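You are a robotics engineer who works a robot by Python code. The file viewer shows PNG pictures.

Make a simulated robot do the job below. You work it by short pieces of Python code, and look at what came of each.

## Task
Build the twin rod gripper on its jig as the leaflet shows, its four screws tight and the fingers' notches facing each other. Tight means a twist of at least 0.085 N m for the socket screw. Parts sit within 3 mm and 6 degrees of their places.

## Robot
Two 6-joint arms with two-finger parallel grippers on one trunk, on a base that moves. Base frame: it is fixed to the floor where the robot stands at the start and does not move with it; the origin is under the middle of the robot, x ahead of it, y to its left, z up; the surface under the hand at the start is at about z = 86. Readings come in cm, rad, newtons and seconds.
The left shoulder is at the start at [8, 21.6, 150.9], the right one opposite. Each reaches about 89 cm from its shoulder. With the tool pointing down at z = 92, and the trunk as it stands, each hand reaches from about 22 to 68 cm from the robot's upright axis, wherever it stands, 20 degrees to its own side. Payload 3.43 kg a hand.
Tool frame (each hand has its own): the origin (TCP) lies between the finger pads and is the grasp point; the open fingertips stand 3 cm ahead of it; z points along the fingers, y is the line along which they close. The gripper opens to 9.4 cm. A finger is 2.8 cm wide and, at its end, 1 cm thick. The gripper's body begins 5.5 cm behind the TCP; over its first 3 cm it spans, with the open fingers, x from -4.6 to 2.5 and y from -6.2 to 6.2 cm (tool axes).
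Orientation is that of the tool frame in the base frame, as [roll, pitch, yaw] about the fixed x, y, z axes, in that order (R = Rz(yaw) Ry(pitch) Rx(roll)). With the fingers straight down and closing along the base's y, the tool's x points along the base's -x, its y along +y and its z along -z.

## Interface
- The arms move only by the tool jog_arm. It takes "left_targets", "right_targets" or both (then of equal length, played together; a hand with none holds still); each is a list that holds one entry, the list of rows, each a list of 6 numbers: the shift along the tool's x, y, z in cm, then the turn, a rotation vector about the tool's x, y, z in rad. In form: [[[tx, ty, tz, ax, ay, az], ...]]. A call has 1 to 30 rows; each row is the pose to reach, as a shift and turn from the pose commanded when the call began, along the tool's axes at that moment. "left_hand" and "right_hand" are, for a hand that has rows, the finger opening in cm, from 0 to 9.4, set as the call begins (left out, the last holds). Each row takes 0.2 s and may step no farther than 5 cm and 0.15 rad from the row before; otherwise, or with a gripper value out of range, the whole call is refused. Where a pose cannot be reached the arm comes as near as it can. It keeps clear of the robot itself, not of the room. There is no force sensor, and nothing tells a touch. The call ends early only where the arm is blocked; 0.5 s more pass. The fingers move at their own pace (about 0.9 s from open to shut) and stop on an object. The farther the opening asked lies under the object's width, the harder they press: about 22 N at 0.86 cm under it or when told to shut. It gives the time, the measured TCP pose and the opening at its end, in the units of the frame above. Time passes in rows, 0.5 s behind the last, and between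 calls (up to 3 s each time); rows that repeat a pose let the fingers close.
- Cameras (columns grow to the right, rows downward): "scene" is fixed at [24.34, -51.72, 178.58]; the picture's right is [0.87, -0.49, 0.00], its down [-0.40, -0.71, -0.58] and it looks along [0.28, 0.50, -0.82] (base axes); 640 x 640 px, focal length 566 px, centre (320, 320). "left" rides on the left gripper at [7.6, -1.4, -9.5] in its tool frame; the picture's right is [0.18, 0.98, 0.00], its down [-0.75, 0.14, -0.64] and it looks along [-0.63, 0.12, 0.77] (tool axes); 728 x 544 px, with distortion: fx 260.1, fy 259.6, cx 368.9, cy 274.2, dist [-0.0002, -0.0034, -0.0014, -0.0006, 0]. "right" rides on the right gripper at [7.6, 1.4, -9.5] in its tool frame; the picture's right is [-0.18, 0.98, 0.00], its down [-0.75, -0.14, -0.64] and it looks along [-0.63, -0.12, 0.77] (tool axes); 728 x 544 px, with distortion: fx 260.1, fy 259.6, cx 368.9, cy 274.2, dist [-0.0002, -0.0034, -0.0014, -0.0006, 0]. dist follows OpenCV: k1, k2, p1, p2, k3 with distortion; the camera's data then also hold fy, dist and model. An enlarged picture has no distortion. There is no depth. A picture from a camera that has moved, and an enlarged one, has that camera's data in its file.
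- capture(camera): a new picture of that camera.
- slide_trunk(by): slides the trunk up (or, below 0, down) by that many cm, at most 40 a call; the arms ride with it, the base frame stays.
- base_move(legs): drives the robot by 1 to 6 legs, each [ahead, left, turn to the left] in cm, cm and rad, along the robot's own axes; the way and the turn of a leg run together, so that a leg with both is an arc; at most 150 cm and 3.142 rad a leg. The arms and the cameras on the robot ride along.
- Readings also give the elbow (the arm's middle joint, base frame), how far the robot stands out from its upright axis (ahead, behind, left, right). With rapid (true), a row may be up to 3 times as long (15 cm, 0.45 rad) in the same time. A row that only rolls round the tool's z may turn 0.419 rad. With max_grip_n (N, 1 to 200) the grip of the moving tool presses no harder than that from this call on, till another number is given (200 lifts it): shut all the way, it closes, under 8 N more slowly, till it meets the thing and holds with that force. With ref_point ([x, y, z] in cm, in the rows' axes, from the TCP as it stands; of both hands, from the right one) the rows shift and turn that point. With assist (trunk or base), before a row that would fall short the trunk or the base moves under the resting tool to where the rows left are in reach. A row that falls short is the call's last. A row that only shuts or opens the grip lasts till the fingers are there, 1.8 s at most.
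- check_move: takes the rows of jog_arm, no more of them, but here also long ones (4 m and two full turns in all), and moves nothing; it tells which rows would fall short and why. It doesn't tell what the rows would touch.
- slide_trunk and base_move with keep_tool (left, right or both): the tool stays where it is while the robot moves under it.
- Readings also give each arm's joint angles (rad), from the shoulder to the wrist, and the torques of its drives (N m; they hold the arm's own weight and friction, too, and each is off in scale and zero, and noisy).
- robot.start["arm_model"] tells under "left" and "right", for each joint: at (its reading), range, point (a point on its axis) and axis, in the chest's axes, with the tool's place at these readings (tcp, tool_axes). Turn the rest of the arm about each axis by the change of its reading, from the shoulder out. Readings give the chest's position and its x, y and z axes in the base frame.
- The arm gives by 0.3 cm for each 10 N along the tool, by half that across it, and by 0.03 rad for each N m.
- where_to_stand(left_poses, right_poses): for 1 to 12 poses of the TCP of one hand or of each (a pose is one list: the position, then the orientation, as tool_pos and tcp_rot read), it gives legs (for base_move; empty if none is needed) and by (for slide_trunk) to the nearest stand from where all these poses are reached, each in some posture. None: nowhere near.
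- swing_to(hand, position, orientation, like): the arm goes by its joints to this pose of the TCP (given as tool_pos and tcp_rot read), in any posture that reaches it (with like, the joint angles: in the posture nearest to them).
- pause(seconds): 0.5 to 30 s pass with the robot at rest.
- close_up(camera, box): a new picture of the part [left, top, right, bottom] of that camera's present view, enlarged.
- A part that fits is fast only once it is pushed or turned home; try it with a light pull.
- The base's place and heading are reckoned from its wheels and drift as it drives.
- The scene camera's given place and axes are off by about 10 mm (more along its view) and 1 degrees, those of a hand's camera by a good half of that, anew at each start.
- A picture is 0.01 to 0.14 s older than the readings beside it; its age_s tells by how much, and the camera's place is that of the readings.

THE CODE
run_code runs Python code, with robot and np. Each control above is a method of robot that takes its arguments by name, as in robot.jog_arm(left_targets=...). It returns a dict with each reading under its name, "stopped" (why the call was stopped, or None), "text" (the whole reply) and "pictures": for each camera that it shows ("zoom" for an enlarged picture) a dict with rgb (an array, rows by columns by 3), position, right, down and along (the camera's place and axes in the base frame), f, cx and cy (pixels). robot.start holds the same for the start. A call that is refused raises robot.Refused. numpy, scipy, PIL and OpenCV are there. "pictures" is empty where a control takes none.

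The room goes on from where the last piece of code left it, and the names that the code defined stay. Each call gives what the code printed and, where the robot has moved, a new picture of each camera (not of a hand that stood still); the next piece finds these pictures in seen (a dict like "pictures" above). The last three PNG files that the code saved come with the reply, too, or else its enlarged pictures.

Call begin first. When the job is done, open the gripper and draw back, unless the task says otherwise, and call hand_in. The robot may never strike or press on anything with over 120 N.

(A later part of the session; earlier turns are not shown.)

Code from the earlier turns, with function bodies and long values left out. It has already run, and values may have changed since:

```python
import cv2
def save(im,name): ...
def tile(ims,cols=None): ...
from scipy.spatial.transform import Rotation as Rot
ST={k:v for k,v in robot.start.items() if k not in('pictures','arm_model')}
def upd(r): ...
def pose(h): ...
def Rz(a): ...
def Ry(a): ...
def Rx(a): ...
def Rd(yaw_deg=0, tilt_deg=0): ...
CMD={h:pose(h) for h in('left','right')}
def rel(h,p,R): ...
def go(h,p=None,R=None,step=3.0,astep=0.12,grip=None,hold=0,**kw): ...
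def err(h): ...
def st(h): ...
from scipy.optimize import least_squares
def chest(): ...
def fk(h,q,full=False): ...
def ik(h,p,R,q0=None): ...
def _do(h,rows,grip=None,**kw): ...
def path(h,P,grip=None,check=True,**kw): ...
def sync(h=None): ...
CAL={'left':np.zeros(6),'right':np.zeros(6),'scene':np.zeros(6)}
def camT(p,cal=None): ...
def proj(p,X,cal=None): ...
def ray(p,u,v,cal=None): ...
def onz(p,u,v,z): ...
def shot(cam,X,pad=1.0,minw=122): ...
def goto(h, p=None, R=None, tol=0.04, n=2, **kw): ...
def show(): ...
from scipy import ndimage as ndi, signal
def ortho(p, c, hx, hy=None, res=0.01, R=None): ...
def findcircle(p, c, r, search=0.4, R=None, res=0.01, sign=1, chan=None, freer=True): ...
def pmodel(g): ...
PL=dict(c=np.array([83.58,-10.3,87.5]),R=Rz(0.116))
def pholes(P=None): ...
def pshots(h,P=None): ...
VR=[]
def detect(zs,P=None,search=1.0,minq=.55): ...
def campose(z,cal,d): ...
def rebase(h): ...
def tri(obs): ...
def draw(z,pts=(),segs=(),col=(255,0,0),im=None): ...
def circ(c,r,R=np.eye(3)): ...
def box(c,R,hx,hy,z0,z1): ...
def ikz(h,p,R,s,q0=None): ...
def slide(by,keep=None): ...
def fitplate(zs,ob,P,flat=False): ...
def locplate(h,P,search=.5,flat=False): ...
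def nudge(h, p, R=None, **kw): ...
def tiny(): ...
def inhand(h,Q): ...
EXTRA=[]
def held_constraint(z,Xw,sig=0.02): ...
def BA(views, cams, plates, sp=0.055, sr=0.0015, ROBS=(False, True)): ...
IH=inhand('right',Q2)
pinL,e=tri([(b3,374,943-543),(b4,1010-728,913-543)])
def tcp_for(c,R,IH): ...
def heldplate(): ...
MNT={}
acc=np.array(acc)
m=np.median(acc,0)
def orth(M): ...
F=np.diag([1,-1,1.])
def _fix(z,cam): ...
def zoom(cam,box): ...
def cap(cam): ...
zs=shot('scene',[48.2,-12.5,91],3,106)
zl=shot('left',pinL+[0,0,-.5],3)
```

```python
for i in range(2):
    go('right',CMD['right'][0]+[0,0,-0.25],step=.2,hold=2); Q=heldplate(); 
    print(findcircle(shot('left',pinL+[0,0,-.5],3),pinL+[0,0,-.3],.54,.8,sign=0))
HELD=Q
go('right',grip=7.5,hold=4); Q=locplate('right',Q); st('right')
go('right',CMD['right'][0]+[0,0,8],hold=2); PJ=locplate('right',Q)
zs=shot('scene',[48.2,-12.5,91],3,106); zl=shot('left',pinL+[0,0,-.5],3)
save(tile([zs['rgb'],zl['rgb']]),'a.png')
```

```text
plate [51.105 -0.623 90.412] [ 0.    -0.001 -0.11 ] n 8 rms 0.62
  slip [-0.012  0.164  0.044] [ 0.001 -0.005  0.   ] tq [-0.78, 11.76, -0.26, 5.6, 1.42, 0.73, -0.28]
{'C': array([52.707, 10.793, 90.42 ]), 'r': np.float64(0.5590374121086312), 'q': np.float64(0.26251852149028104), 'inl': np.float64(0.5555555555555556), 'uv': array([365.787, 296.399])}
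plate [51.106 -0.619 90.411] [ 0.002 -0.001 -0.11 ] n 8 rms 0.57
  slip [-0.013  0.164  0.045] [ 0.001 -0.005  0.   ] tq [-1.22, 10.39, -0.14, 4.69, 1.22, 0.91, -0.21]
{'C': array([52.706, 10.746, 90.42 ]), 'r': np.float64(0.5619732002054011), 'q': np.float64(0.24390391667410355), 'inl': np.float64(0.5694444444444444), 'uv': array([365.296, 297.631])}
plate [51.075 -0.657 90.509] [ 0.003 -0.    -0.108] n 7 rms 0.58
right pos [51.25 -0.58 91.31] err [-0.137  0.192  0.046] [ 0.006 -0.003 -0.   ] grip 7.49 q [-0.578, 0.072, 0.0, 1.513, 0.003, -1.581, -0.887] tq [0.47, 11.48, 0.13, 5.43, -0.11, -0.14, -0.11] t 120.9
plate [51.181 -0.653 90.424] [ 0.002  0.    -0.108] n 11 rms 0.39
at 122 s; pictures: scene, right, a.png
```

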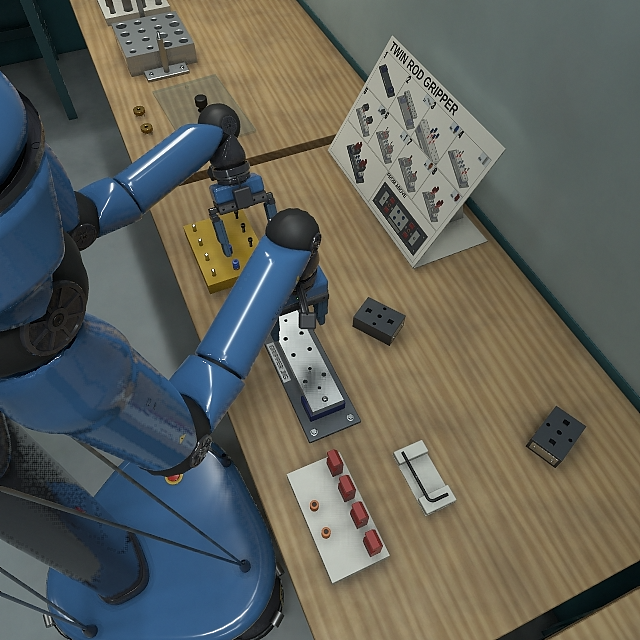

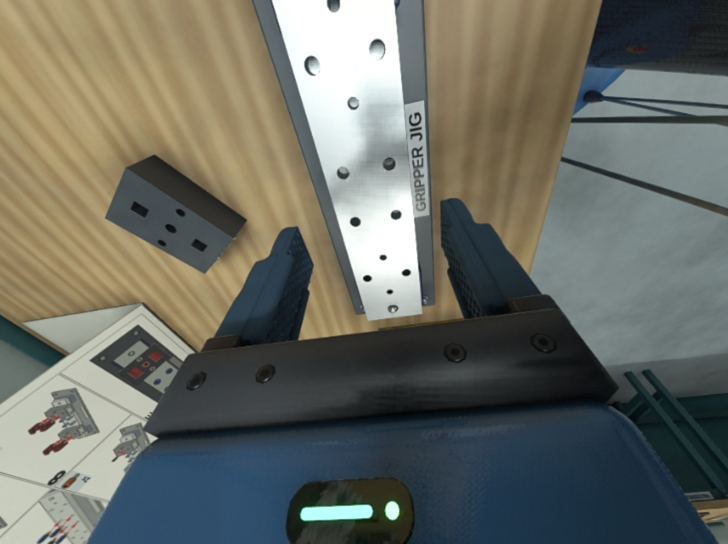

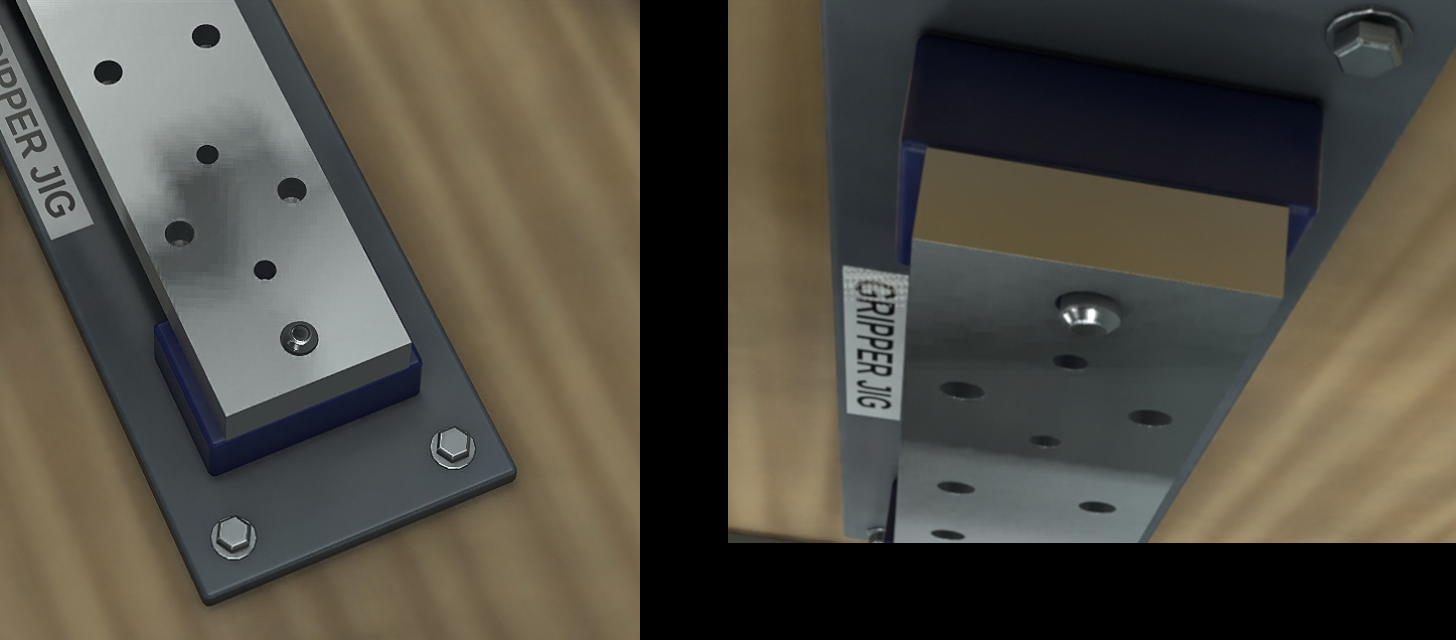

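```python
for v in VR:
    for z in v['z']:
        p,R=z['tcp']; z['position']=p+R@MNT['right'][0]; z['right'],z['down'],z['along']=(R@MNT['right'][1]).T
EXTRA[:]=[held_constraint(HELD['zs'][0],HELD['c'])]
PJ=dict(c=PJ['c'],R=PJ['R'])
go('left',[53,36,101],Rd(-60,15)); go('left',[52,42,102],Rd(-30,0))
VB=[]
def collect(h,poses):
    for p,y,t in poses:
        try: go(h,p,Rd(y,t),hold=3)
        except RuntimeError as e: print(e); continue
        VB.append(dict(z=pshots(h,PJ),pl='jig',cmd=CMD[h],tcp=pose(h)))
collect('right',[([51,0,98],120,0),([51,2,99],170,0),([52,-6,97],150,0),([51,-4,96],84,0),([51,4,97],60,15),([52,0,96],20,0),([53,0,97],-6,20),([51,-3,99],-6,-5),([51,-2,97],-50,0),([51,3,96],-96,0),([51,-4,98],-125,0),([51,2,97],-96,20)])
go('right',[50,-15,101],Rd(-30,0)); go('right',[52,-36,102],Rd(20,0))
go('left',[52,20,101],Rd(-60,0))
collect('left',[([51,0,98],-120,0),([51,-2,99],-175,0),([52,6,97],-150,0),([51,4,96],-96,0),([51,-3,97],-60,15),([52,0,96],-20,0),([53,0,97],-6,20),([51,3,99],-6,-5),([51,2,97],50,0),([51,-3,96],84,0),([51,4,98],120,0),([51,-2,97],84,20),([52,8,97],30,10),([53,10,96],-40,25),([52,12,96],-96,35),([54,2,97],-6,35)])
for it in range(2):
    for v in VB: v['ob']=detect(v['z'],PJ,search=1.0 if it==0 else .4)
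    print([len(v['ob']) for v in VB]); D=BA(VR+VB,['right','left'],{'table':PL,'jig':PJ})
tiny()
```

```text
[10, 13, 8, 11, 8, 9, 12, 12, 10, 9, 10, 12, 12, 11, 7, 11, 10, 10, 12, 12, 10, 12, 10, 11, 7, 6, 4, 11]
rms 0.3140094864796343 n 441 
cal {'right': array([-0.267,  0.202, -0.055,  0.006, -0.001,  0.006]), 'left': array([ 0.024, -0.182, -0.049,  0.004, -0.004,  0.003])} sd [0.017 0.033 0.032 0.    0.001 0.001 0.019 0.036 0.032 0.    0.001 0.001] 
plates {'table': [83.5085, -10.5566, 87.5974, -0.0001, 0.0, 0.1077], 'jig': [51.2216, -0.6956, 90.5806, 0.0003, 0.0001, -0.1054]} 
D sd [0.05  0.061 0.051 0.001 0.001 0.001]
[10, 13, 7, 11, 8, 9, 12, 12, 10, 9, 10, 12, 12, 11, 7, 11, 10, 10, 12, 12, 10, 12, 11, 11, 7, 10, 6, 12]
rms 0.3227721768224206 n 448 
cal {'right': array([-0.267,  0.201, -0.055,  0.006, -0.001,  0.006]), 'left': array([ 0.024, -0.183, -0.049,  0.004, -0.004,  0.003])} sd [0.017 0.033 0.032 0.    0.001 0.001 0.019 0.036 0.031 0.    0.001 0.001] 
plates {'table': [83.5086, -10.5565, 87.5968, -0.0001, 0.0, 0.1077], 'jig': [51.2216, -0.6954, 90.5799, 0.0003, 0.0001, -0.1054]} 
D sd [0.05  0.061 0.051 0.001 0.001 0.001]
at 190 s; pictures: scene, right, left, t.png
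```

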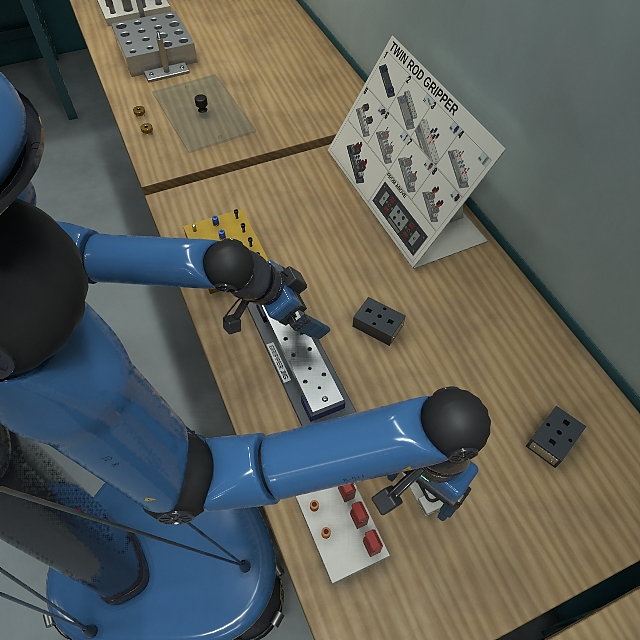

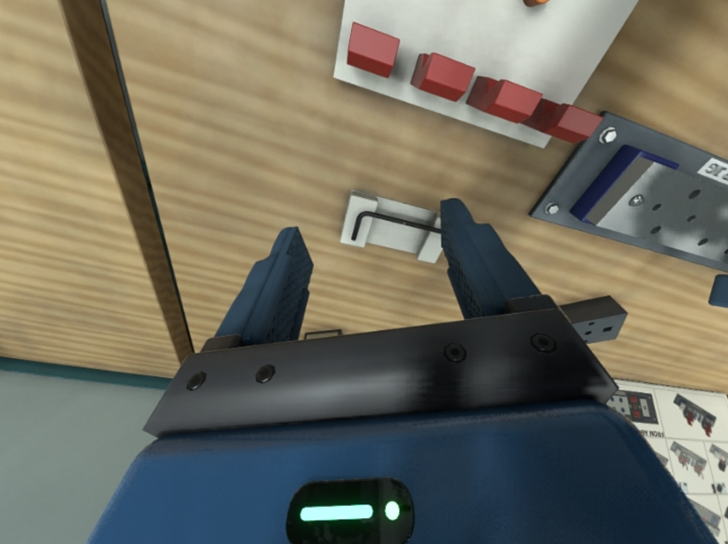

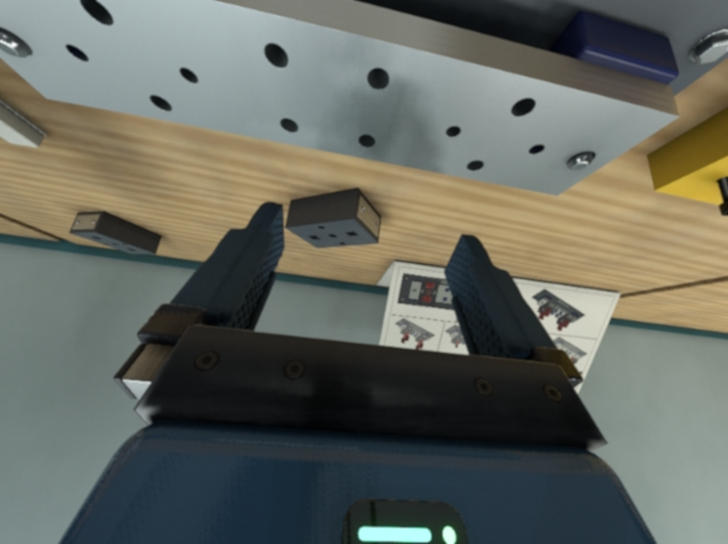

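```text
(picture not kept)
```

```python
go('left',[54,12,100],Rd(-6,10))
VY=[]
for p,y,t in [([52,29,99],-6,0),([51,28,99],-96,0),([51,31,99],84,0),([47,29,97],-6,40)]:
    go('left',p,Rd(y,t),hold=3); VY.append(shot('left',[[50.5,29.5,89]],7.5))
save(tile([z['rgb'] for z in VY],2),'a.png')
```

```text
STOPPED None ["left hand out of reach, approached as far as the arm can: row 12 (row 12: the arm would meet the robot's body; short by 0.3 cm and 0.122 rad)"]
Traceback (most recent call last):
  File "code27", line 5, in <module>
    go('left',p,Rd(y,t),hold=3); VY.append(shot('left',[[50.5,29.5,89]],7.5))
    ~~^^^^^^^^^^^^^^^^^^^^^^^^^
  File "code5", line 23, in go
    return path(h,P,grip,**kw)
  File "code6", line 42, in path
    r=_do(h,[rel(h,a,b) for a,b in P[i:i+30]],grip if i==0 else None,**kw)
  File "code6", line 32, in _do
    raise RuntimeError('move ended early')
RuntimeError: move ended early
at 206 s; pictures: scene, left, 552_zoom.png, 555_zoom.png, 558_zoom.png
```

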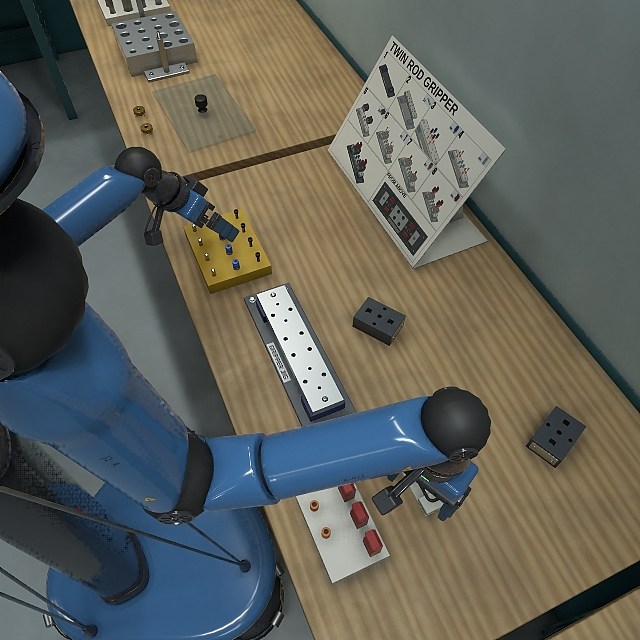

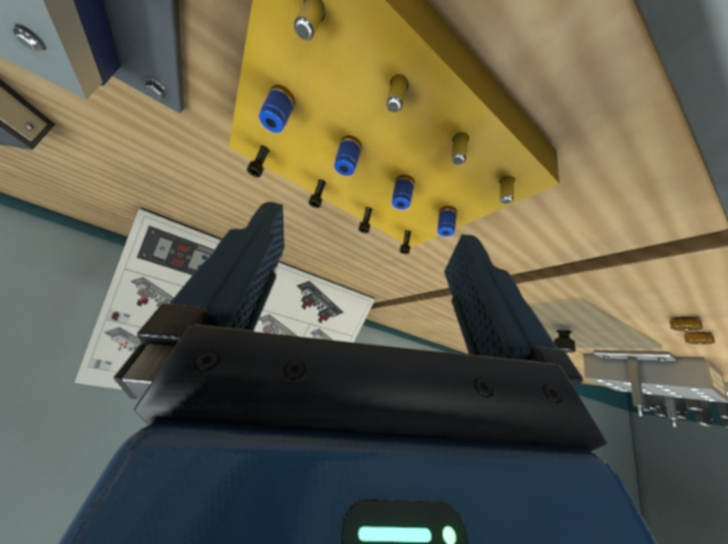

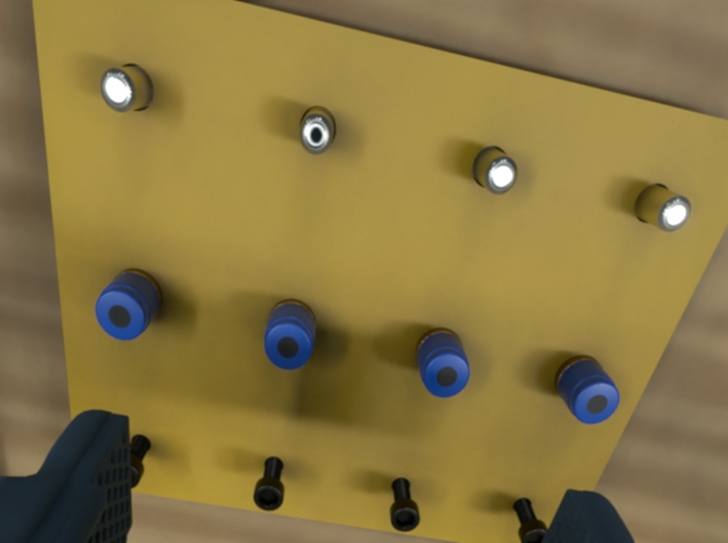

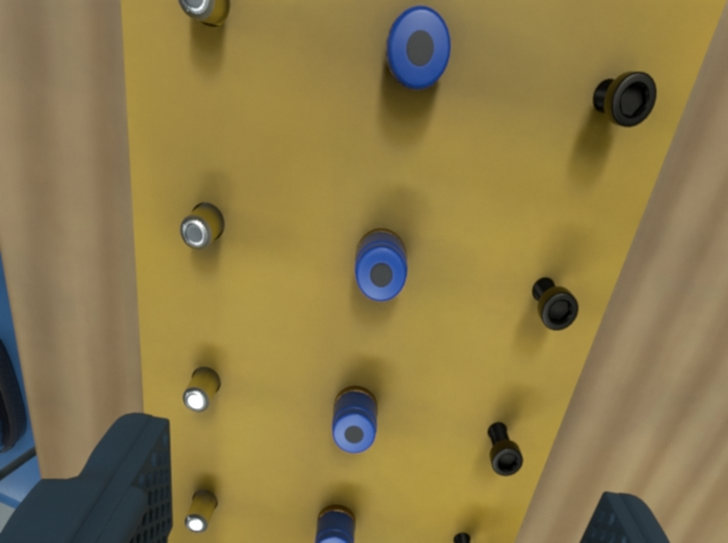

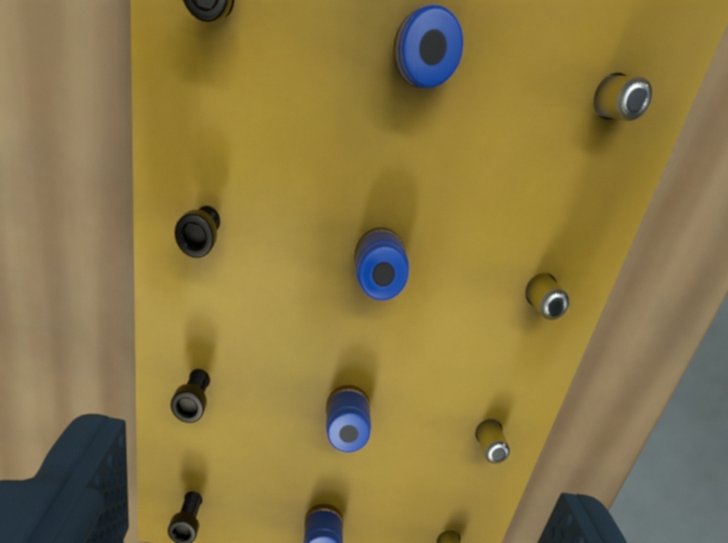

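```python
go('left',[53,28,99],Rd(-6,0))
y0,y1,y2=VY
O=dict(F1=[(y0,120,316),(y2,432,47)],F2=[(y0,288,347),(y1,354,434),(y2,383,274)],F3=[(y0,446,376),(y1,381,275),(y2,348,434)],F4=[(y0,597,404),(y1,419,48)],
D1=[(y0,117,89),(y1,195,523),(y2,636,99)],D2=[(y0,316,135),(y1,195,400),(y2,555,305)],D3=[(y0,501,176),(y1,194,234),(y2,498,452)],
S2=[(y0,268,496),(y1,507,461),(y2,194,235)],S3=[(y0,404,518),(y1,560,310),(y2,187,406)],S4=[(y1,633,99),(y2,181,531)])
T={}
for k,o in O.items(): T[k],e=tri(o); print(k,T[k],e)
T['D4']=2*T['D3']-T['D2']; T['S1']=2*T['S2']-T['S3']
z=shot('left',T['F2']-[0,0,1],1.5); z2=shot('left',T['S2']-[0,0,1],1.5);z3=shot('left',T['D2']-[0,0,1],1.5)
goL=pose('left')
go('left',[52,22,95],Rd(-6,45),hold=2)
z4=shot('left',T['F1']-[0,0,1],1.5); z5=shot('left',T['S1']-[0,0,1],1.5)
save(tile([z['rgb'],z2['rgb'],z4['rgb'],z5['rgb']],2),'a.png')
```

```text
F1 [49.885 22.727 90.562] [0.046, 0.046]
F2 [50.317 27.246 90.698] [0.014, 0.077, 0.088]
F3 [50.798 31.736 90.723] [0.021, 0.086, 0.103]
F4 [51.188 36.197 90.884] [0.028, 0.028]
D1 [44.995 23.255 90.169] [0.033, 0.066, 0.081]
D2 [45.511 27.766 90.221] [0.009, 0.08, 0.086]
D3 [45.989 32.238 90.249] [0.017, 0.092, 0.093]
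S2 [55.111 26.712 90.763] [0.017, 0.075, 0.088]
S3 [55.612 31.217 90.748] [0.028, 0.081, 0.08]
S4 [56.108 35.727 90.723] [0.103, 0.103]
at 210 s; pictures: scene, left, a.png
```

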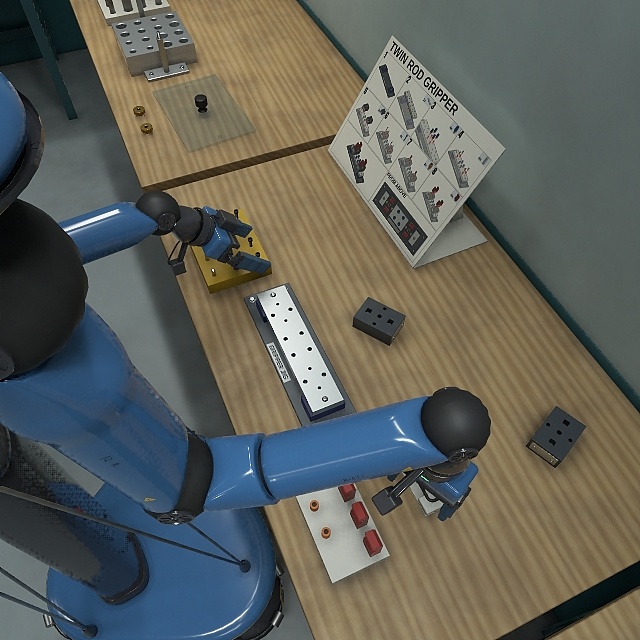

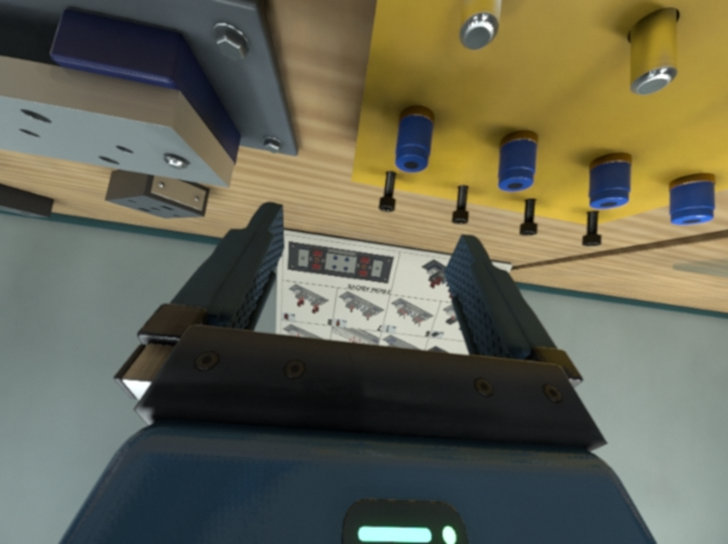

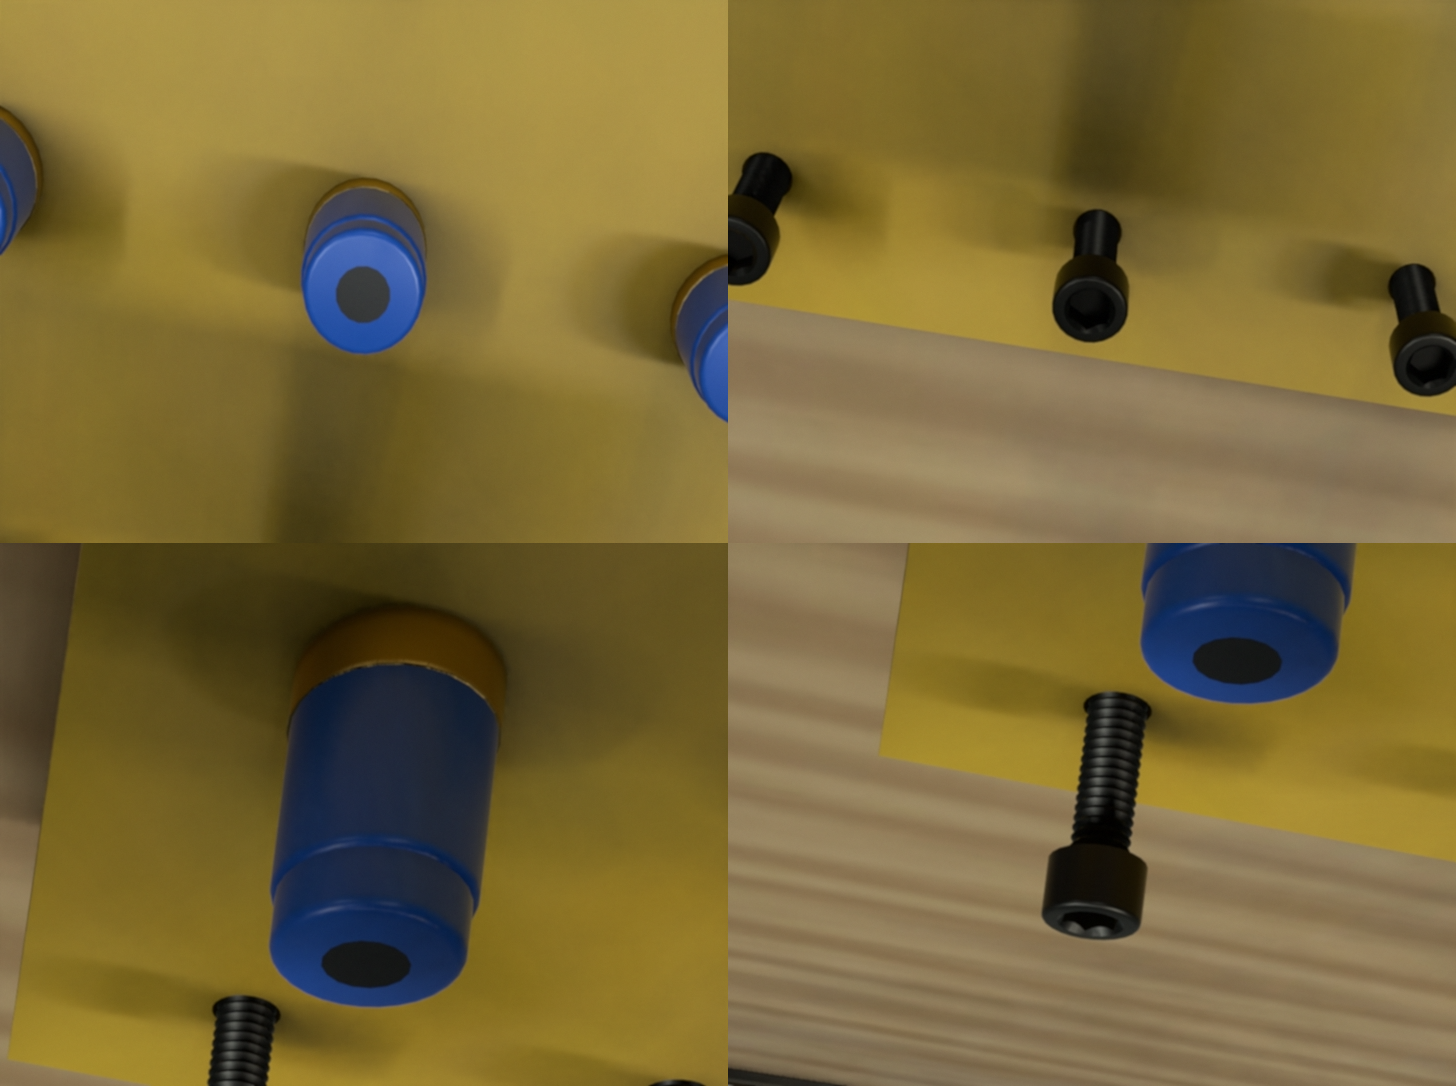

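```python
go('left',[53,26,99],Rd(-6,0))
def onaxis(z,u,v,xy,r=0):
    # height and sideways offset where the pixel's ray passes the vertical axis (r>0: on the near side of a cylinder)
    o,d=ray(z,u,v); dh=d[:2]/np.linalg.norm(d[:2]); s=((np.array(xy[:2])-o[:2])@dh-r)/np.linalg.norm(d[:2]); X=o+s*d
    w=X[:2]-np.array(xy[:2]); return round(X[2],3),round(float(dh[0]*w[1]-dh[1]*w[0]),3)
F1=T['F1']
print('top',onaxis(z4,366,964-543,F1),'bottom near',onaxis(z4,405,606-543,F1,.7),'brass top',onaxis(z4,397,662-543,F1,.7),'width',onaxis(z4,279,830-543,F1),onaxis(z4,487,850-543,F1),'black',onaxis(z4,322,964-543,F1),onaxis(z4,410,966-543,F1))
S1=T['S1']
print('screw top',onaxis(z5,1091-728,922-543,S1),'head bottom',onaxis(z5,1097-728,846-543,S1,.5),'w',onaxis(z5,1045-728,885-543,S1),onaxis(z5,1146-728,895-543,S1),'tray',onaxis(z5,1084-728,706-543,S1),onaxis(z5,1151-728,712-543,S1),'shank',onaxis(z5,1081-728,770-543,S1),onaxis(z5,1139-728,776-543,S1))
for k in('F1','F2','F3','F4'):
    ob=[]
    for z in VY:
        f=findcircle(z,np.r_[T[k][:2],90.7],.3,.3,chan=[0,0,1])
        if f and f['q']>.6: ob.append((z,*f['uv'])); print(round(f['r'],3),end=' ')
    print(k,tri(ob))
go('right',[50,-24,101],Rd(84,10)); go('right',[49.5,-17,97],Rd(84,30),hold=2); st('right')
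zr=shot('right',PJ['c']+[0,0,1],3); save(zr['rgb'],'a.png')
```

```text
top (np.float64(90.677), 0.138) bottom near (np.float64(88.596), 0.115) brass top (np.float64(88.991), 0.105) width (np.float64(89.769), -0.566) (np.float64(89.837), 0.861) black (np.float64(90.701), -0.16) (np.float64(90.676), 0.435)
screw top (np.float64(90.899), 0.124) head bottom (np.float64(90.329), 0.089) w (np.float64(90.583), -0.373) (np.float64(90.569), 0.629) tray (np.float64(88.692), -0.216) (np.float64(88.68), 0.456) shank (np.float64(89.359), -0.164) (np.float64(89.355), 0.416)
0.287 0.289 F1 (array([49.877, 22.723, 90.612]), [0.051, 0.051])
0.287 0.287 0.287 F2 (array([50.313, 27.239, 90.706]), [0.017, 0.085, 0.092])
0.286 0.289 0.286 F3 (array([50.796, 31.738, 90.712]), [0.006, 0.09, 0.094])
0.287 0.291 F4 (array([51.203, 36.199, 90.851]), [0.028, 0.028])
right pos [ 49.45 -17.06  97.02] err [-0.05 -0.06  0.02] [ 0.006 -0.001  0.005] grip 7.49 q [0.194, -0.168, 0.0, 1.864, 0.534, -1.726, -1.588] tq [-0.31, 5.71, 0.17, 5.66, 0.62, -0.18, -0.02] t 215.6
at 216 s; pictures: scene, right, left, a.png
```

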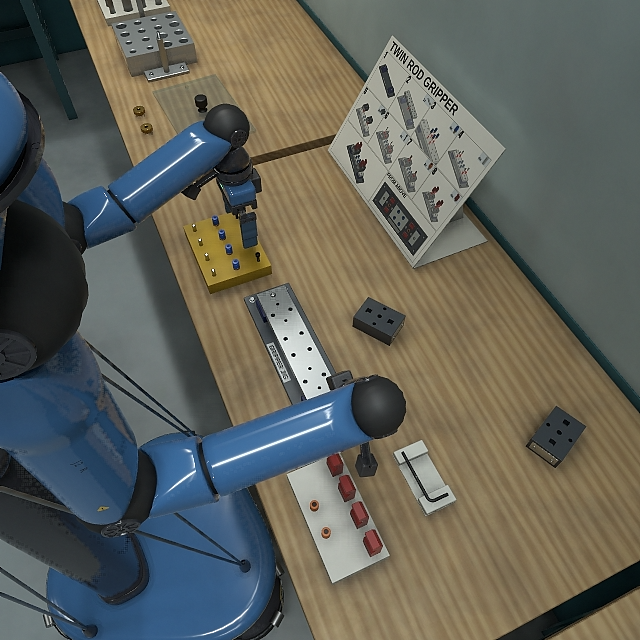

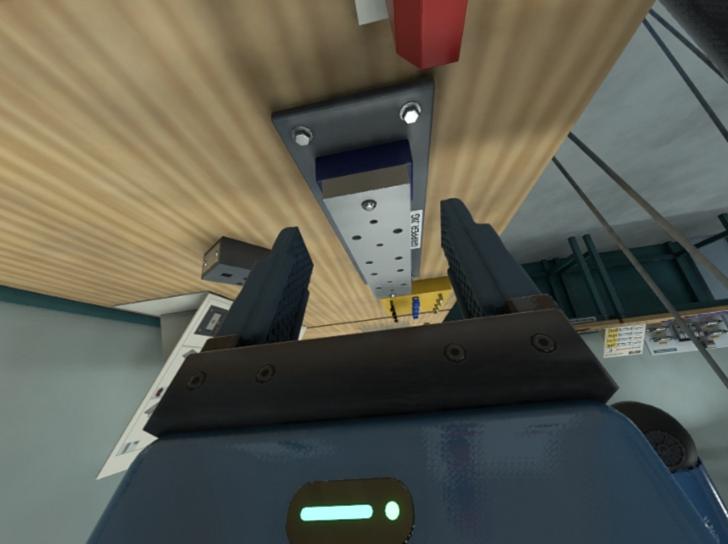

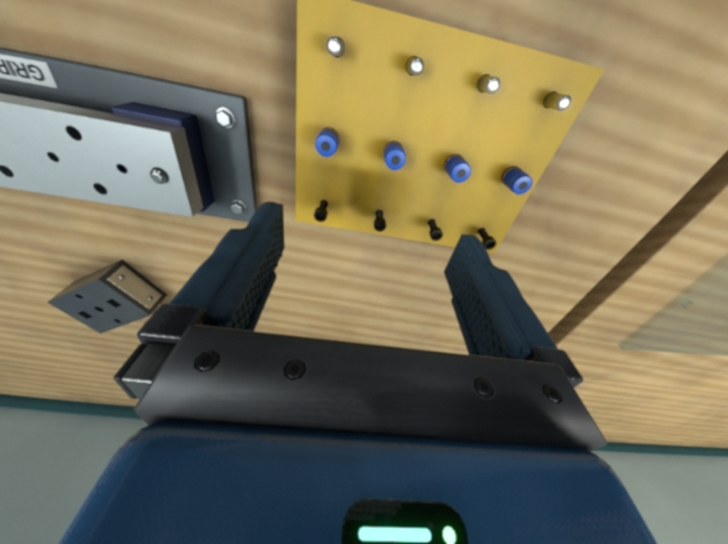

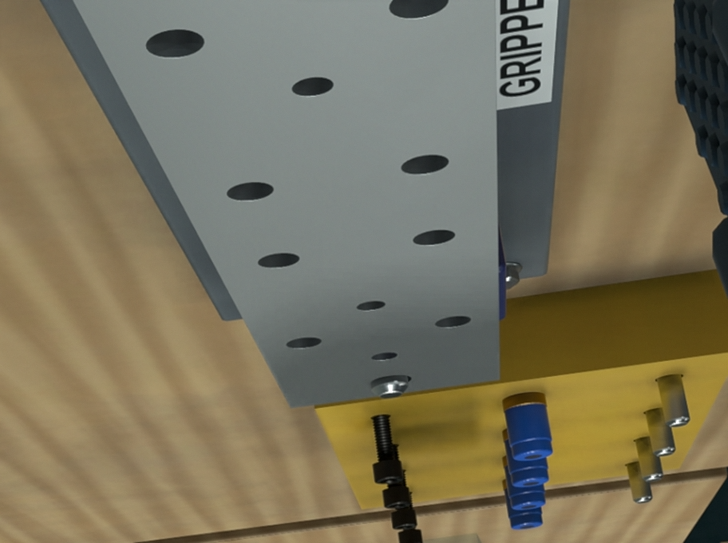

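```python
YAW=np.degrees(-0.1054)
def intool(h,X):
    p,R=pose(h); return R.T@(np.asarray(X)-p)
def seek(h,X,r,search=.4,chan=None,sign=1,pad=1.2,minq=.5):
    z=shot(h,X,pad); f=findcircle(z,X,r,search,chan=chan,sign=sign)
    if not f or f['q']<minq: save(draw(z,[X]),'fail.png'); raise RuntimeError(f'not found {f}')
    f['z']=z; return f
def servo_xy(h,fn,zt,R,tol=.04,n=5,quiet=False):
    # fn() gives the wanted TCP xy in the frame of the present reading
    for i in range(n+1):
        w=fn(); p,Rm=pose(h); e=np.asarray(w)[:2]-p[:2]
        if not quiet: print('   xy err',e,'z',p[2])
        if np.linalg.norm(e)<tol or i==n: return e
        go(h,CMD[h][0]+np.r_[e*(1 if i==0 else .8),0],hold=1)
h='left'; X=np.r_[T['F1'][:2],90.7]
go(h,np.r_[X[:2],95.0],Rd(YAW),grip=2.8,hold=3); st(h)
CMD[h]=(CMD[h][0],CMD[h][1])
fn=lambda: seek(h,X,.287,chan=[0,0,1])['C']
servo_xy(h,fn,None,None,tol=.05,n=3)
go(h,np.r_[CMD[h][0][:2],92.3],step=1,hold=2); st(h)
servo_xy(h,fn,None,None,tol=.04,n=4); st(h)
f=seek(h,X,.287,chan=[0,0,1]); print(intool(h,f['C']),f['r'])
save(f['z']['rgb'],'a.png')
```

```text
left pos [50.04 22.58 94.94] err [ 0.155 -0.147 -0.06 ] [ 0.    -0.003  0.002] grip 2.76 q [0.033, -0.14, 0.0, 1.859, 0.0, -1.716, -0.136] tq [-0.2, 8.19, 0.86, 10.85, 0.06, -0.16, -0.11] t 216.9
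   xy err [-0.184  0.183] z 94.94
   xy err [0.074 0.037] z 94.98
   xy err [-0.006 -0.062] z 94.91
   xy err [ 0.009 -0.061] z 94.92
left pos [49.76 22.85 92.36] err [ 0.004 -0.039  0.06 ] [ 0.    -0.003  0.002] grip 2.76 q [0.042, -0.141, 0.0, 1.778, 0.002, -1.632, -0.145] tq [-0.76, 7.12, 0.83, 11.06, -0.02, -0.1, -0.09] t 219.5
   xy err [ 0.052 -0.063] z 92.36
   xy err [-0.02  -0.022] z 92.35
left pos [49.9  22.8  92.35] err [ 0.092 -0.027  0.05 ] [ 0.    -0.003  0.002] grip 2.76 q [0.04, -0.14, 0.0, 1.775, 0.0, -1.632, -0.143] tq [-1.0, 7.97, 0.77, 10.21, -0.07, -0.1, -0.08] t 220.0
[ 0.023 -0.025  1.65 ] 0.2967436343656517
at 220 s; pictures: scene, left, a.png
```

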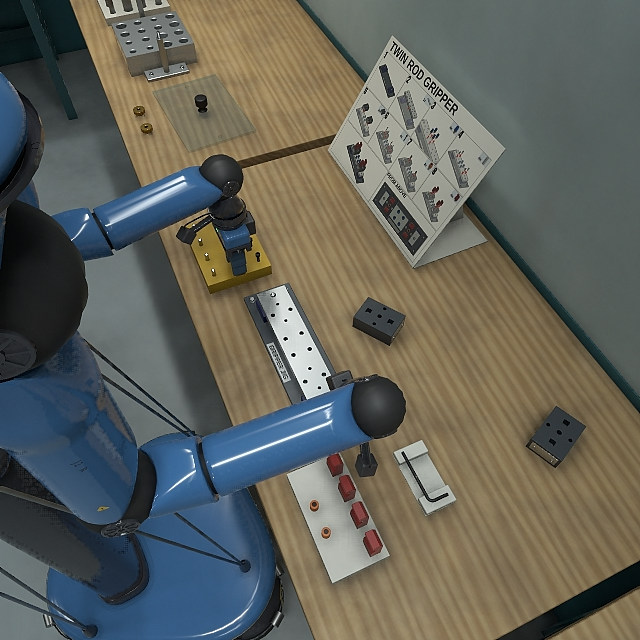

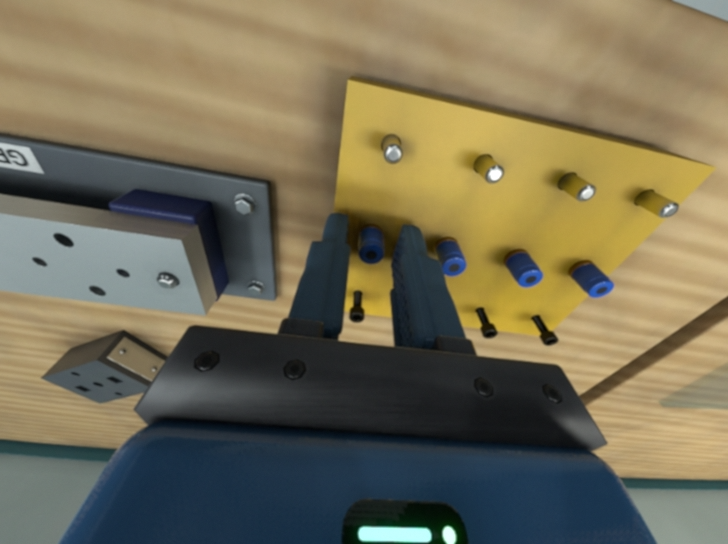

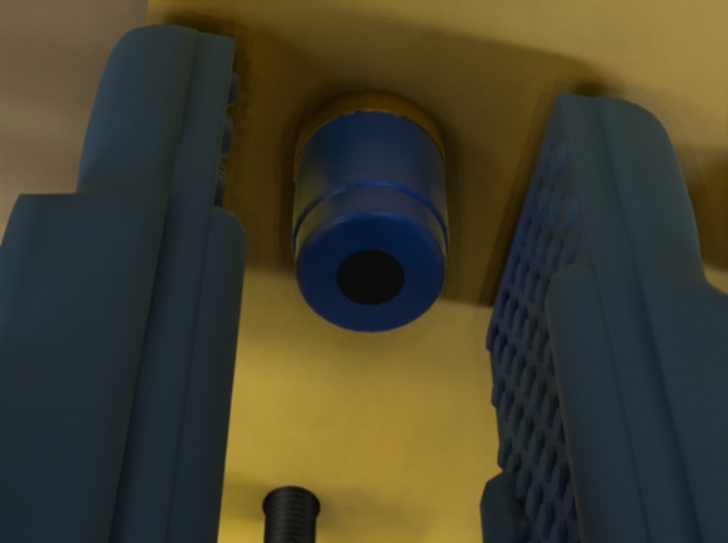

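```python
go(h,grip=0,hold=5); st(h)
p,R=pose(h); f=seek(h,p+R@[0,0,1.65],.295,chan=[0,0,1]); print(intool(h,f['C']),f['r'])
go(h,CMD[h][0]+[0,0,1.5],step=.5); go(h,CMD[h][0]+[0,0,3.5],step=1.5,hold=1); st(h)
p,R=pose(h); f=seek(h,p+R@[0,0,1.65],.295,chan=[0,0,1]); print(intool(h,f['C']),f['r'])
H,HR=pholes(PJ); print(H[10:])
go(h,np.r_[H[10][:2],97.3],hold=1)
go(h,np.r_[H[10][:2],96.0],hold=2); st(h)
p,R=pose(h); zl=shot(h,p+R@[0,0,3.5],1.5); zr=shot('right',p+R@[0,0,4],2)
save(tile([zl['rgb'],zr['rgb']]),'a.png')
```

```text
left pos [49.91 22.8  92.37] err [ 0.102 -0.027  0.07 ] [ 0.    -0.003  0.002] grip 1.27 q [0.04, -0.14, 0.0, 1.775, 0.0, -1.632, -0.143] tq [-0.67, 7.46, 0.84, 10.61, -0.03, -0.1, -0.13] t 221.8
[0.053 0.009 1.65 ] 0.29620145373518336
left pos [49.98 22.94 97.39] err [0.172 0.113 0.09 ] [ 0.    -0.003  0.002] grip 1.27 q [0.042, -0.134, 0.0, 1.929, 0.002, -1.791, -0.145] tq [-1.17, 7.4, 0.74, 11.11, -0.13, -0.08, -0.09] t 223.9
[0.052 0.008 1.65 ] 0.29820888531725037
[[53.013  1.026 90.58 ]
 [49.83   1.362 90.581]
 [52.613 -2.753 90.579]
 [49.431 -2.417 90.579]]
left pos [53.2   1.07 96.03] err [0.187 0.044 0.03 ] [ 0.    -0.003  0.002] grip 1.27 q [-0.546, 0.106, 0.0, 1.621, -0.002, -1.724, 0.442] tq [-0.81, 12.26, 0.84, 10.44, -0.03, -0.04, -0.11] t 226.8
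at 227 s; pictures: scene, left, a.png
```

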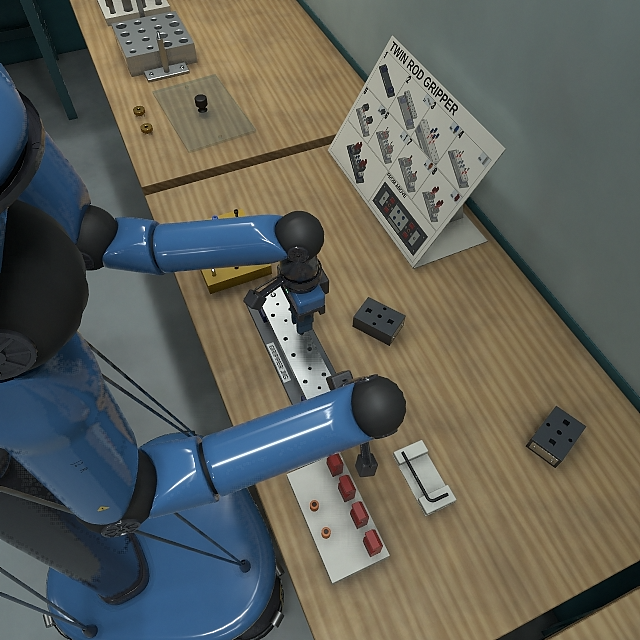

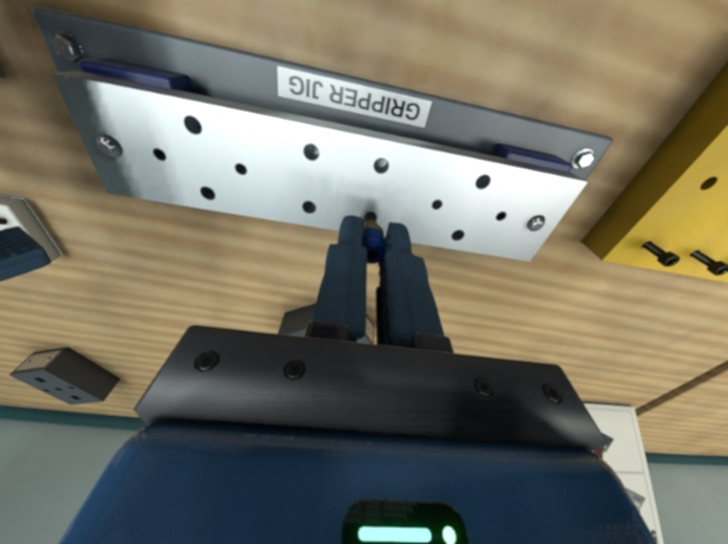

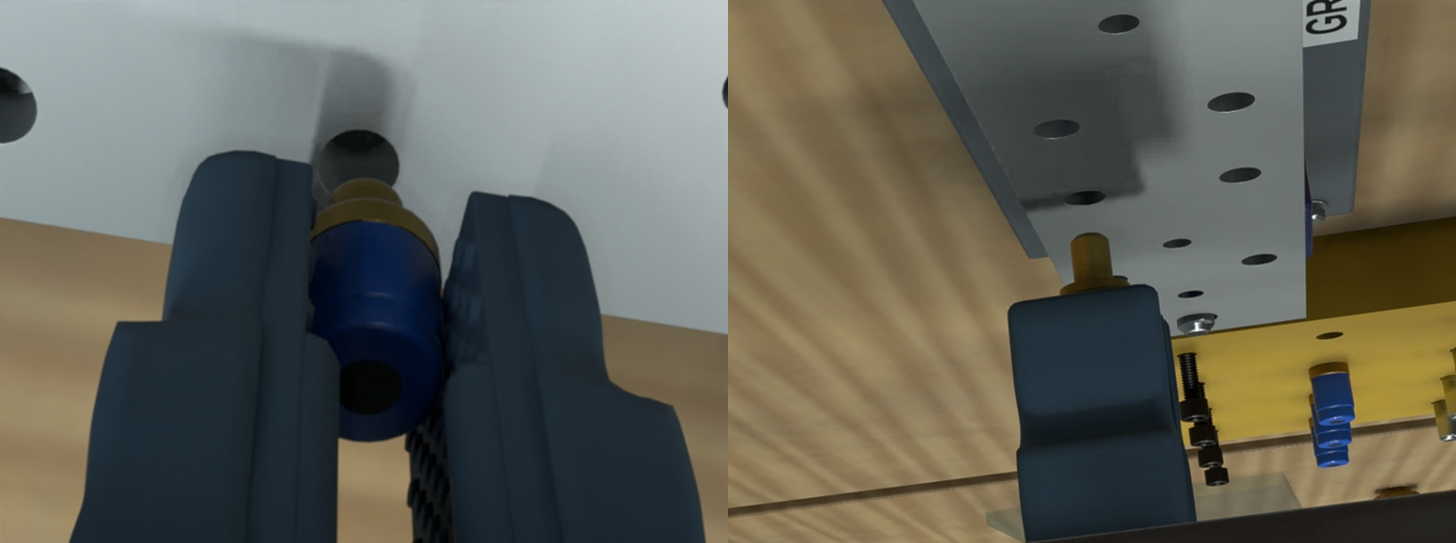

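```python
TP={}
_do0=_do
def _do(h,rows,grip=None,**kw):
    TP.pop(h,None); return _do0(h,rows,grip,**kw)
def tpose(h): return TP.get(h) or pose(h)
def setpose(z,p,R):
    z['tcp']=(p,R); z['position']=p+R@MNT[z['cam']][0]; z['right'],z['down'],z['along']=(R@MNT[z['cam']][1]).T
def _fix(z,cam):
    z=dict(z); z['cam']=cam
    if cam!='scene': z['grip']=ST[cam+'_grip_width']; setpose(z,*tpose(cam))
    return z
def camonly(cam):
    z=dict(robot.start['pictures'][cam]); return _fix(z,cam)
def shot(cam,X,pad=1.0,minw=122):
    c=camonly(cam); X=np.atleast_2d(np.array(X,float))
    Y=np.concatenate([X+np.array(d)*pad for d in([1,0,0],[-1,0,0],[0,1,0],[0,-1,0],[0,0,1],[0,0,-1])])
    uv=proj(c,Y); H,W=c['rgb'].shape[:2]
    lo=np.clip(uv.min(0),0,[W,H]); hi=np.clip(uv.max(0),0,[W,H]); m=(lo+hi)/2
    w=min(W,max(hi[0]-lo[0],(hi[1]-lo[1])*W/H,minw)); hh=w*H/W
    x0=np.clip(m[0]-w/2,0,W-w); y0=np.clip(m[1]-hh/2,0,H-hh)
    return zoom(cam,[x0,y0,x0+w,y0+hh])
H,HR=pholes(PJ); HR=np.where(HR>.4,.4245,.3245)
LM={f'h{i}':dict(X=H[i],r=HR[i]) for i in range(2,14)}
def look(h,names=None,search=.35,verbose=True,maxn=8,near=None,minw=170):
    TP.pop(h,None); c=camonly(h); p0,R0_=pose(h); zs=[]; ob=[]
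    names=list(LM) if names is None else names
    near=p0 if near is None else near
    names=sorted(names,key=lambda k:np.linalg.norm(LM[k]['X']-near))
    for k in names:
        if len(ob)>=maxn: break
        m=LM[k]; o,Rc=camT(c)
        if (m['X']-o)@Rc[:,2]<3: continue
        u=proj(c,m['X'])
        if not(10<u[0]<718 and 10<u[1]<335): continue
        def inside(z):
            w=proj(z,circ(m['X'],m['r']+.25)); return (w>3).all() and (w<[724,540]).all()
        z=next((z for z in zs if inside(z)),None)
        if z is None: z=shot(h,m['X'],1,minw); zs.append(z)
        f=findcircle(z,m['X'],m['r'],search,chan=m.get('chan'),sign=m.get('sign',1),res=.012)
        if f and f['q']>m.get('minq',.55) and f['inl']>.7 and abs(f['r']-m['r'])<.035: ob.append((k,(f['uv']-[z['cx'],z['cy']])/[z['f'],z.get('fy',z['f'])]))
    if len(ob)<1: raise RuntimeError('no landmarks')
    X=np.array([LM[k]['X'] for k,_ in ob]); U=np.array([u for _,u in ob])
    def f(x):
        o,Rc=campose(c,CAL[h],x); Y=(X-o)@Rc; e=(Y[:,:2]/Y[:,2:]-U).ravel()/0.0005
        return np.r_[np.sign(e)*np.sqrt(4*np.log1p(e*e/4)) if rob else e,x[:3]/.08,x[3:]/.0015]
    x=np.zeros(6)
    for rob in(False,True): s=least_squares(f,x,x_scale='jac'); x=s.x
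    TP[h]=(p0+x[:3],Rot.from_rotvec(x[3:]).as_matrix()@R0_)
    for z in zs: setpose(z,*TP[h])
    look.zs=zs; look.ob=ob
    if verbose: print(f'  look {h}: n={len(ob)} max={np.abs(s.fun[:-6]).max():.1f} d={x[:3]} {np.round(x[3:],4)} tcp={TP[h][0]}')
    return TP[h]
def revolve(c,prof,R=np.eye(3)):
    return [circ(np.asarray(c)+R[:,2]*dz,r,R) for dz,r in prof]
look('left'); look('right',near=H[10],minw=122)
p,R=tpose(h); top=p+R@[.052,.008,1.65]
zl=shot(h,p+R@[0,0,3.5],1.5); zr=shot('right',p+R@[0,0,4],1.5)
prof=[(0,.3),(2.1,.73),(3.0,.39),(3.1,.3)]
segs=revolve(top,prof,R)+[circ(H[10],.425)]
save(tile([draw(zl,segs=segs),draw(zr,segs=segs)]),'a.png'); print(top,H[10])
```

```text
look left: n=8 max=0.4 d=[-0.003  0.029 -0.023] [-0.    -0.     0.001] tcp=[53.197  1.099 96.007]
  look right: n=8 max=0.2 d=[-0.116  0.082  0.049] [-0.     0.     0.001] tcp=[ 49.324 -16.958  97.069]
[53.151  1.112 94.357] [53.013  1.026 90.58 ]
at 227 s; pictures: a.png
```

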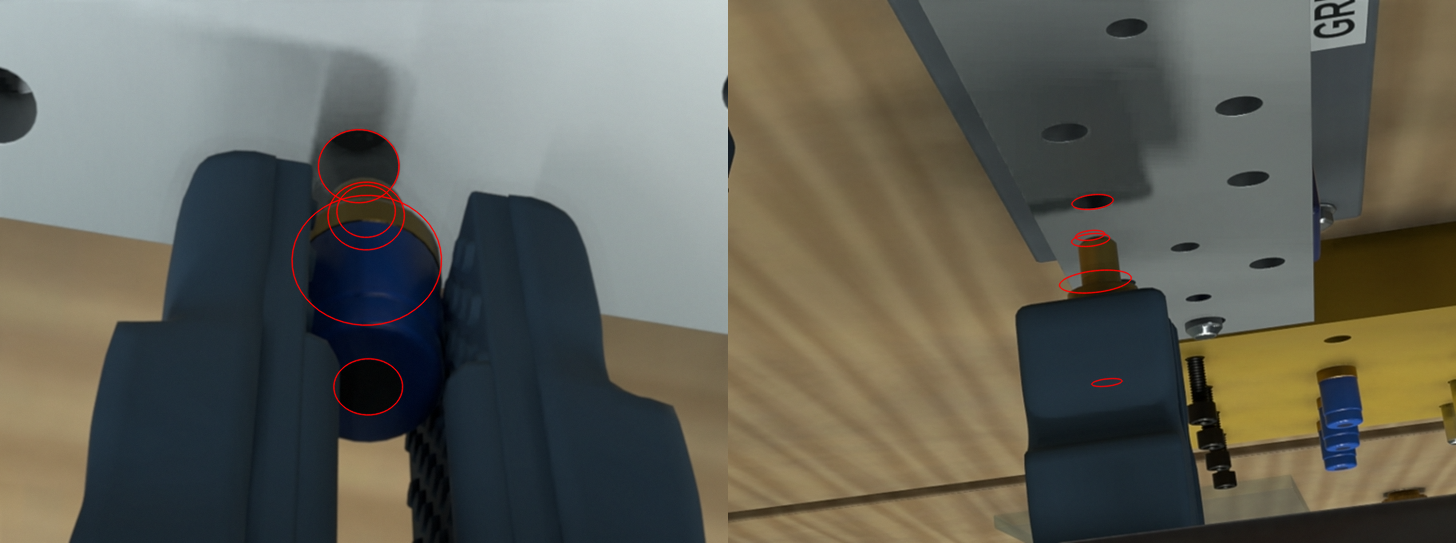

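```python
def side(z,X,r,hh,search=.45,res=.01,show=None):
    # sideways offset of an upright cylinder's silhouette round X (heights +-hh); returns the point on its axis
    o,_=camT(z); d=np.asarray(X)-o; d[2]=0; d/=np.linalg.norm(d); lat=np.array([-d[1],d[0],0])
    Rr=np.c_[[0,0,1.],lat,d]
    im,Xs,ok=ortho(z,X,hh,r+search+.1,res,Rr)
    g=ndi.gaussian_filter(im.astype(float),(1,1.2,0)); gx=np.linalg.norm(np.gradient(g,axis=1),axis=2)
    gx=np.minimum(gx,np.percentile(gx,98)); pr=np.median(gx,0); n=len(pr)//2; xs=(np.arange(len(pr))-n)*res
    best=None
    for dr in np.arange(-.035,.036,.005):
        c=np.arange(-search,search,.004); a=np.interp(c-r-dr,xs,pr); b=np.interp(c+r+dr,xs,pr); s=np.sqrt(a*b); j=s.argmax()
        if best is None or s[j]>best[0]: best=(s[j],c[j],r+dr)
    if show is not None:
        im2,_,_=ortho(z,X,hh+1.0,r+search+.6,res,Rr); m=im2.shape[1]//2; k=im2.shape[0]//2
        for sg in(1,-1): x=int(round(m+(best[1]+sg*best[2])/res)); cv2.line(im2,(x,k-int(hh/res)),(x,k+int(hh/res)),(255,0,0),1)
        show.append(im2)
    return dict(X=np.asarray(X)-best[1]*lat,off=-best[1],r=best[2],s=best[0],lat=lat)
def tip_inhand(h,obs,t0,r,hh,show=None,search=.45):
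    # t0: guess of a point on the part's axis in the tool frame; the observer corrects its x
    p,R=tpose(h); X=p+R@t0; z=shot(obs,X,1.5); s=side(z,X,r,hh,search=search,show=show)
    t=np.array(t0,float); t[0]+=s['off']/(s['lat']@R[:,0]); print('  side: off',round(s['off'],3),'r',round(s['r'],3),'s',round(s['s'],1),'tip in tool',t)
    return t
def align(h,tip,target,tol=.04,n=5,names=None,fixrot=None):
    for i in range(n+1):
        p,R=look(h,names,verbose=False); w=p+R@tip; e=np.asarray(target)[:2]-w[:2]
        print('   align err',e,'tip z',round(w[2],3),'n',len(look.ob))
        if np.linalg.norm(e)<tol or i==n: return e
        go(h,CMD[h][0]+np.r_[e*(1 if np.linalg.norm(e)>.12 else .8),0],hold=1)
SH=[]
tip=tip_inhand('left','right',[.052,.008,4.2],.39,.25,SH)
go(h,CMD[h][0]+[0,0,-.55],hold=1)
align(h,tip,H[10])
look('right',near=H[10],minw=122); tip2=tip_inhand('left','right',tip,.39,.25,SH)
p,R=tpose(h); zl=shot(h,p+R@[0,0,3.5],1.5); zr=shot('right',p+R@[0,0,4],1.5)
save(tile([zl['rgb'],zr['rgb'],tile(SH,1)]),'a.png')
```

```text
side: off 0.13 r 0.4 s 16.5 tip in tool [0.183 0.008 4.2  ]
   align err [-0.011 -0.094] tip z 91.318 n 8
   align err [0.016 0.001] tip z 91.348 n 8
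  look right: n=8 max=0.2 d=[-0.125  0.087  0.051] [-0.     0.     0.001] tcp=[ 49.315 -16.963  97.071]
  side: off -0.01 r 0.4 s 15.3 tip in tool [0.173 0.008 4.2  ]
at 228 s; pictures: scene, left
```

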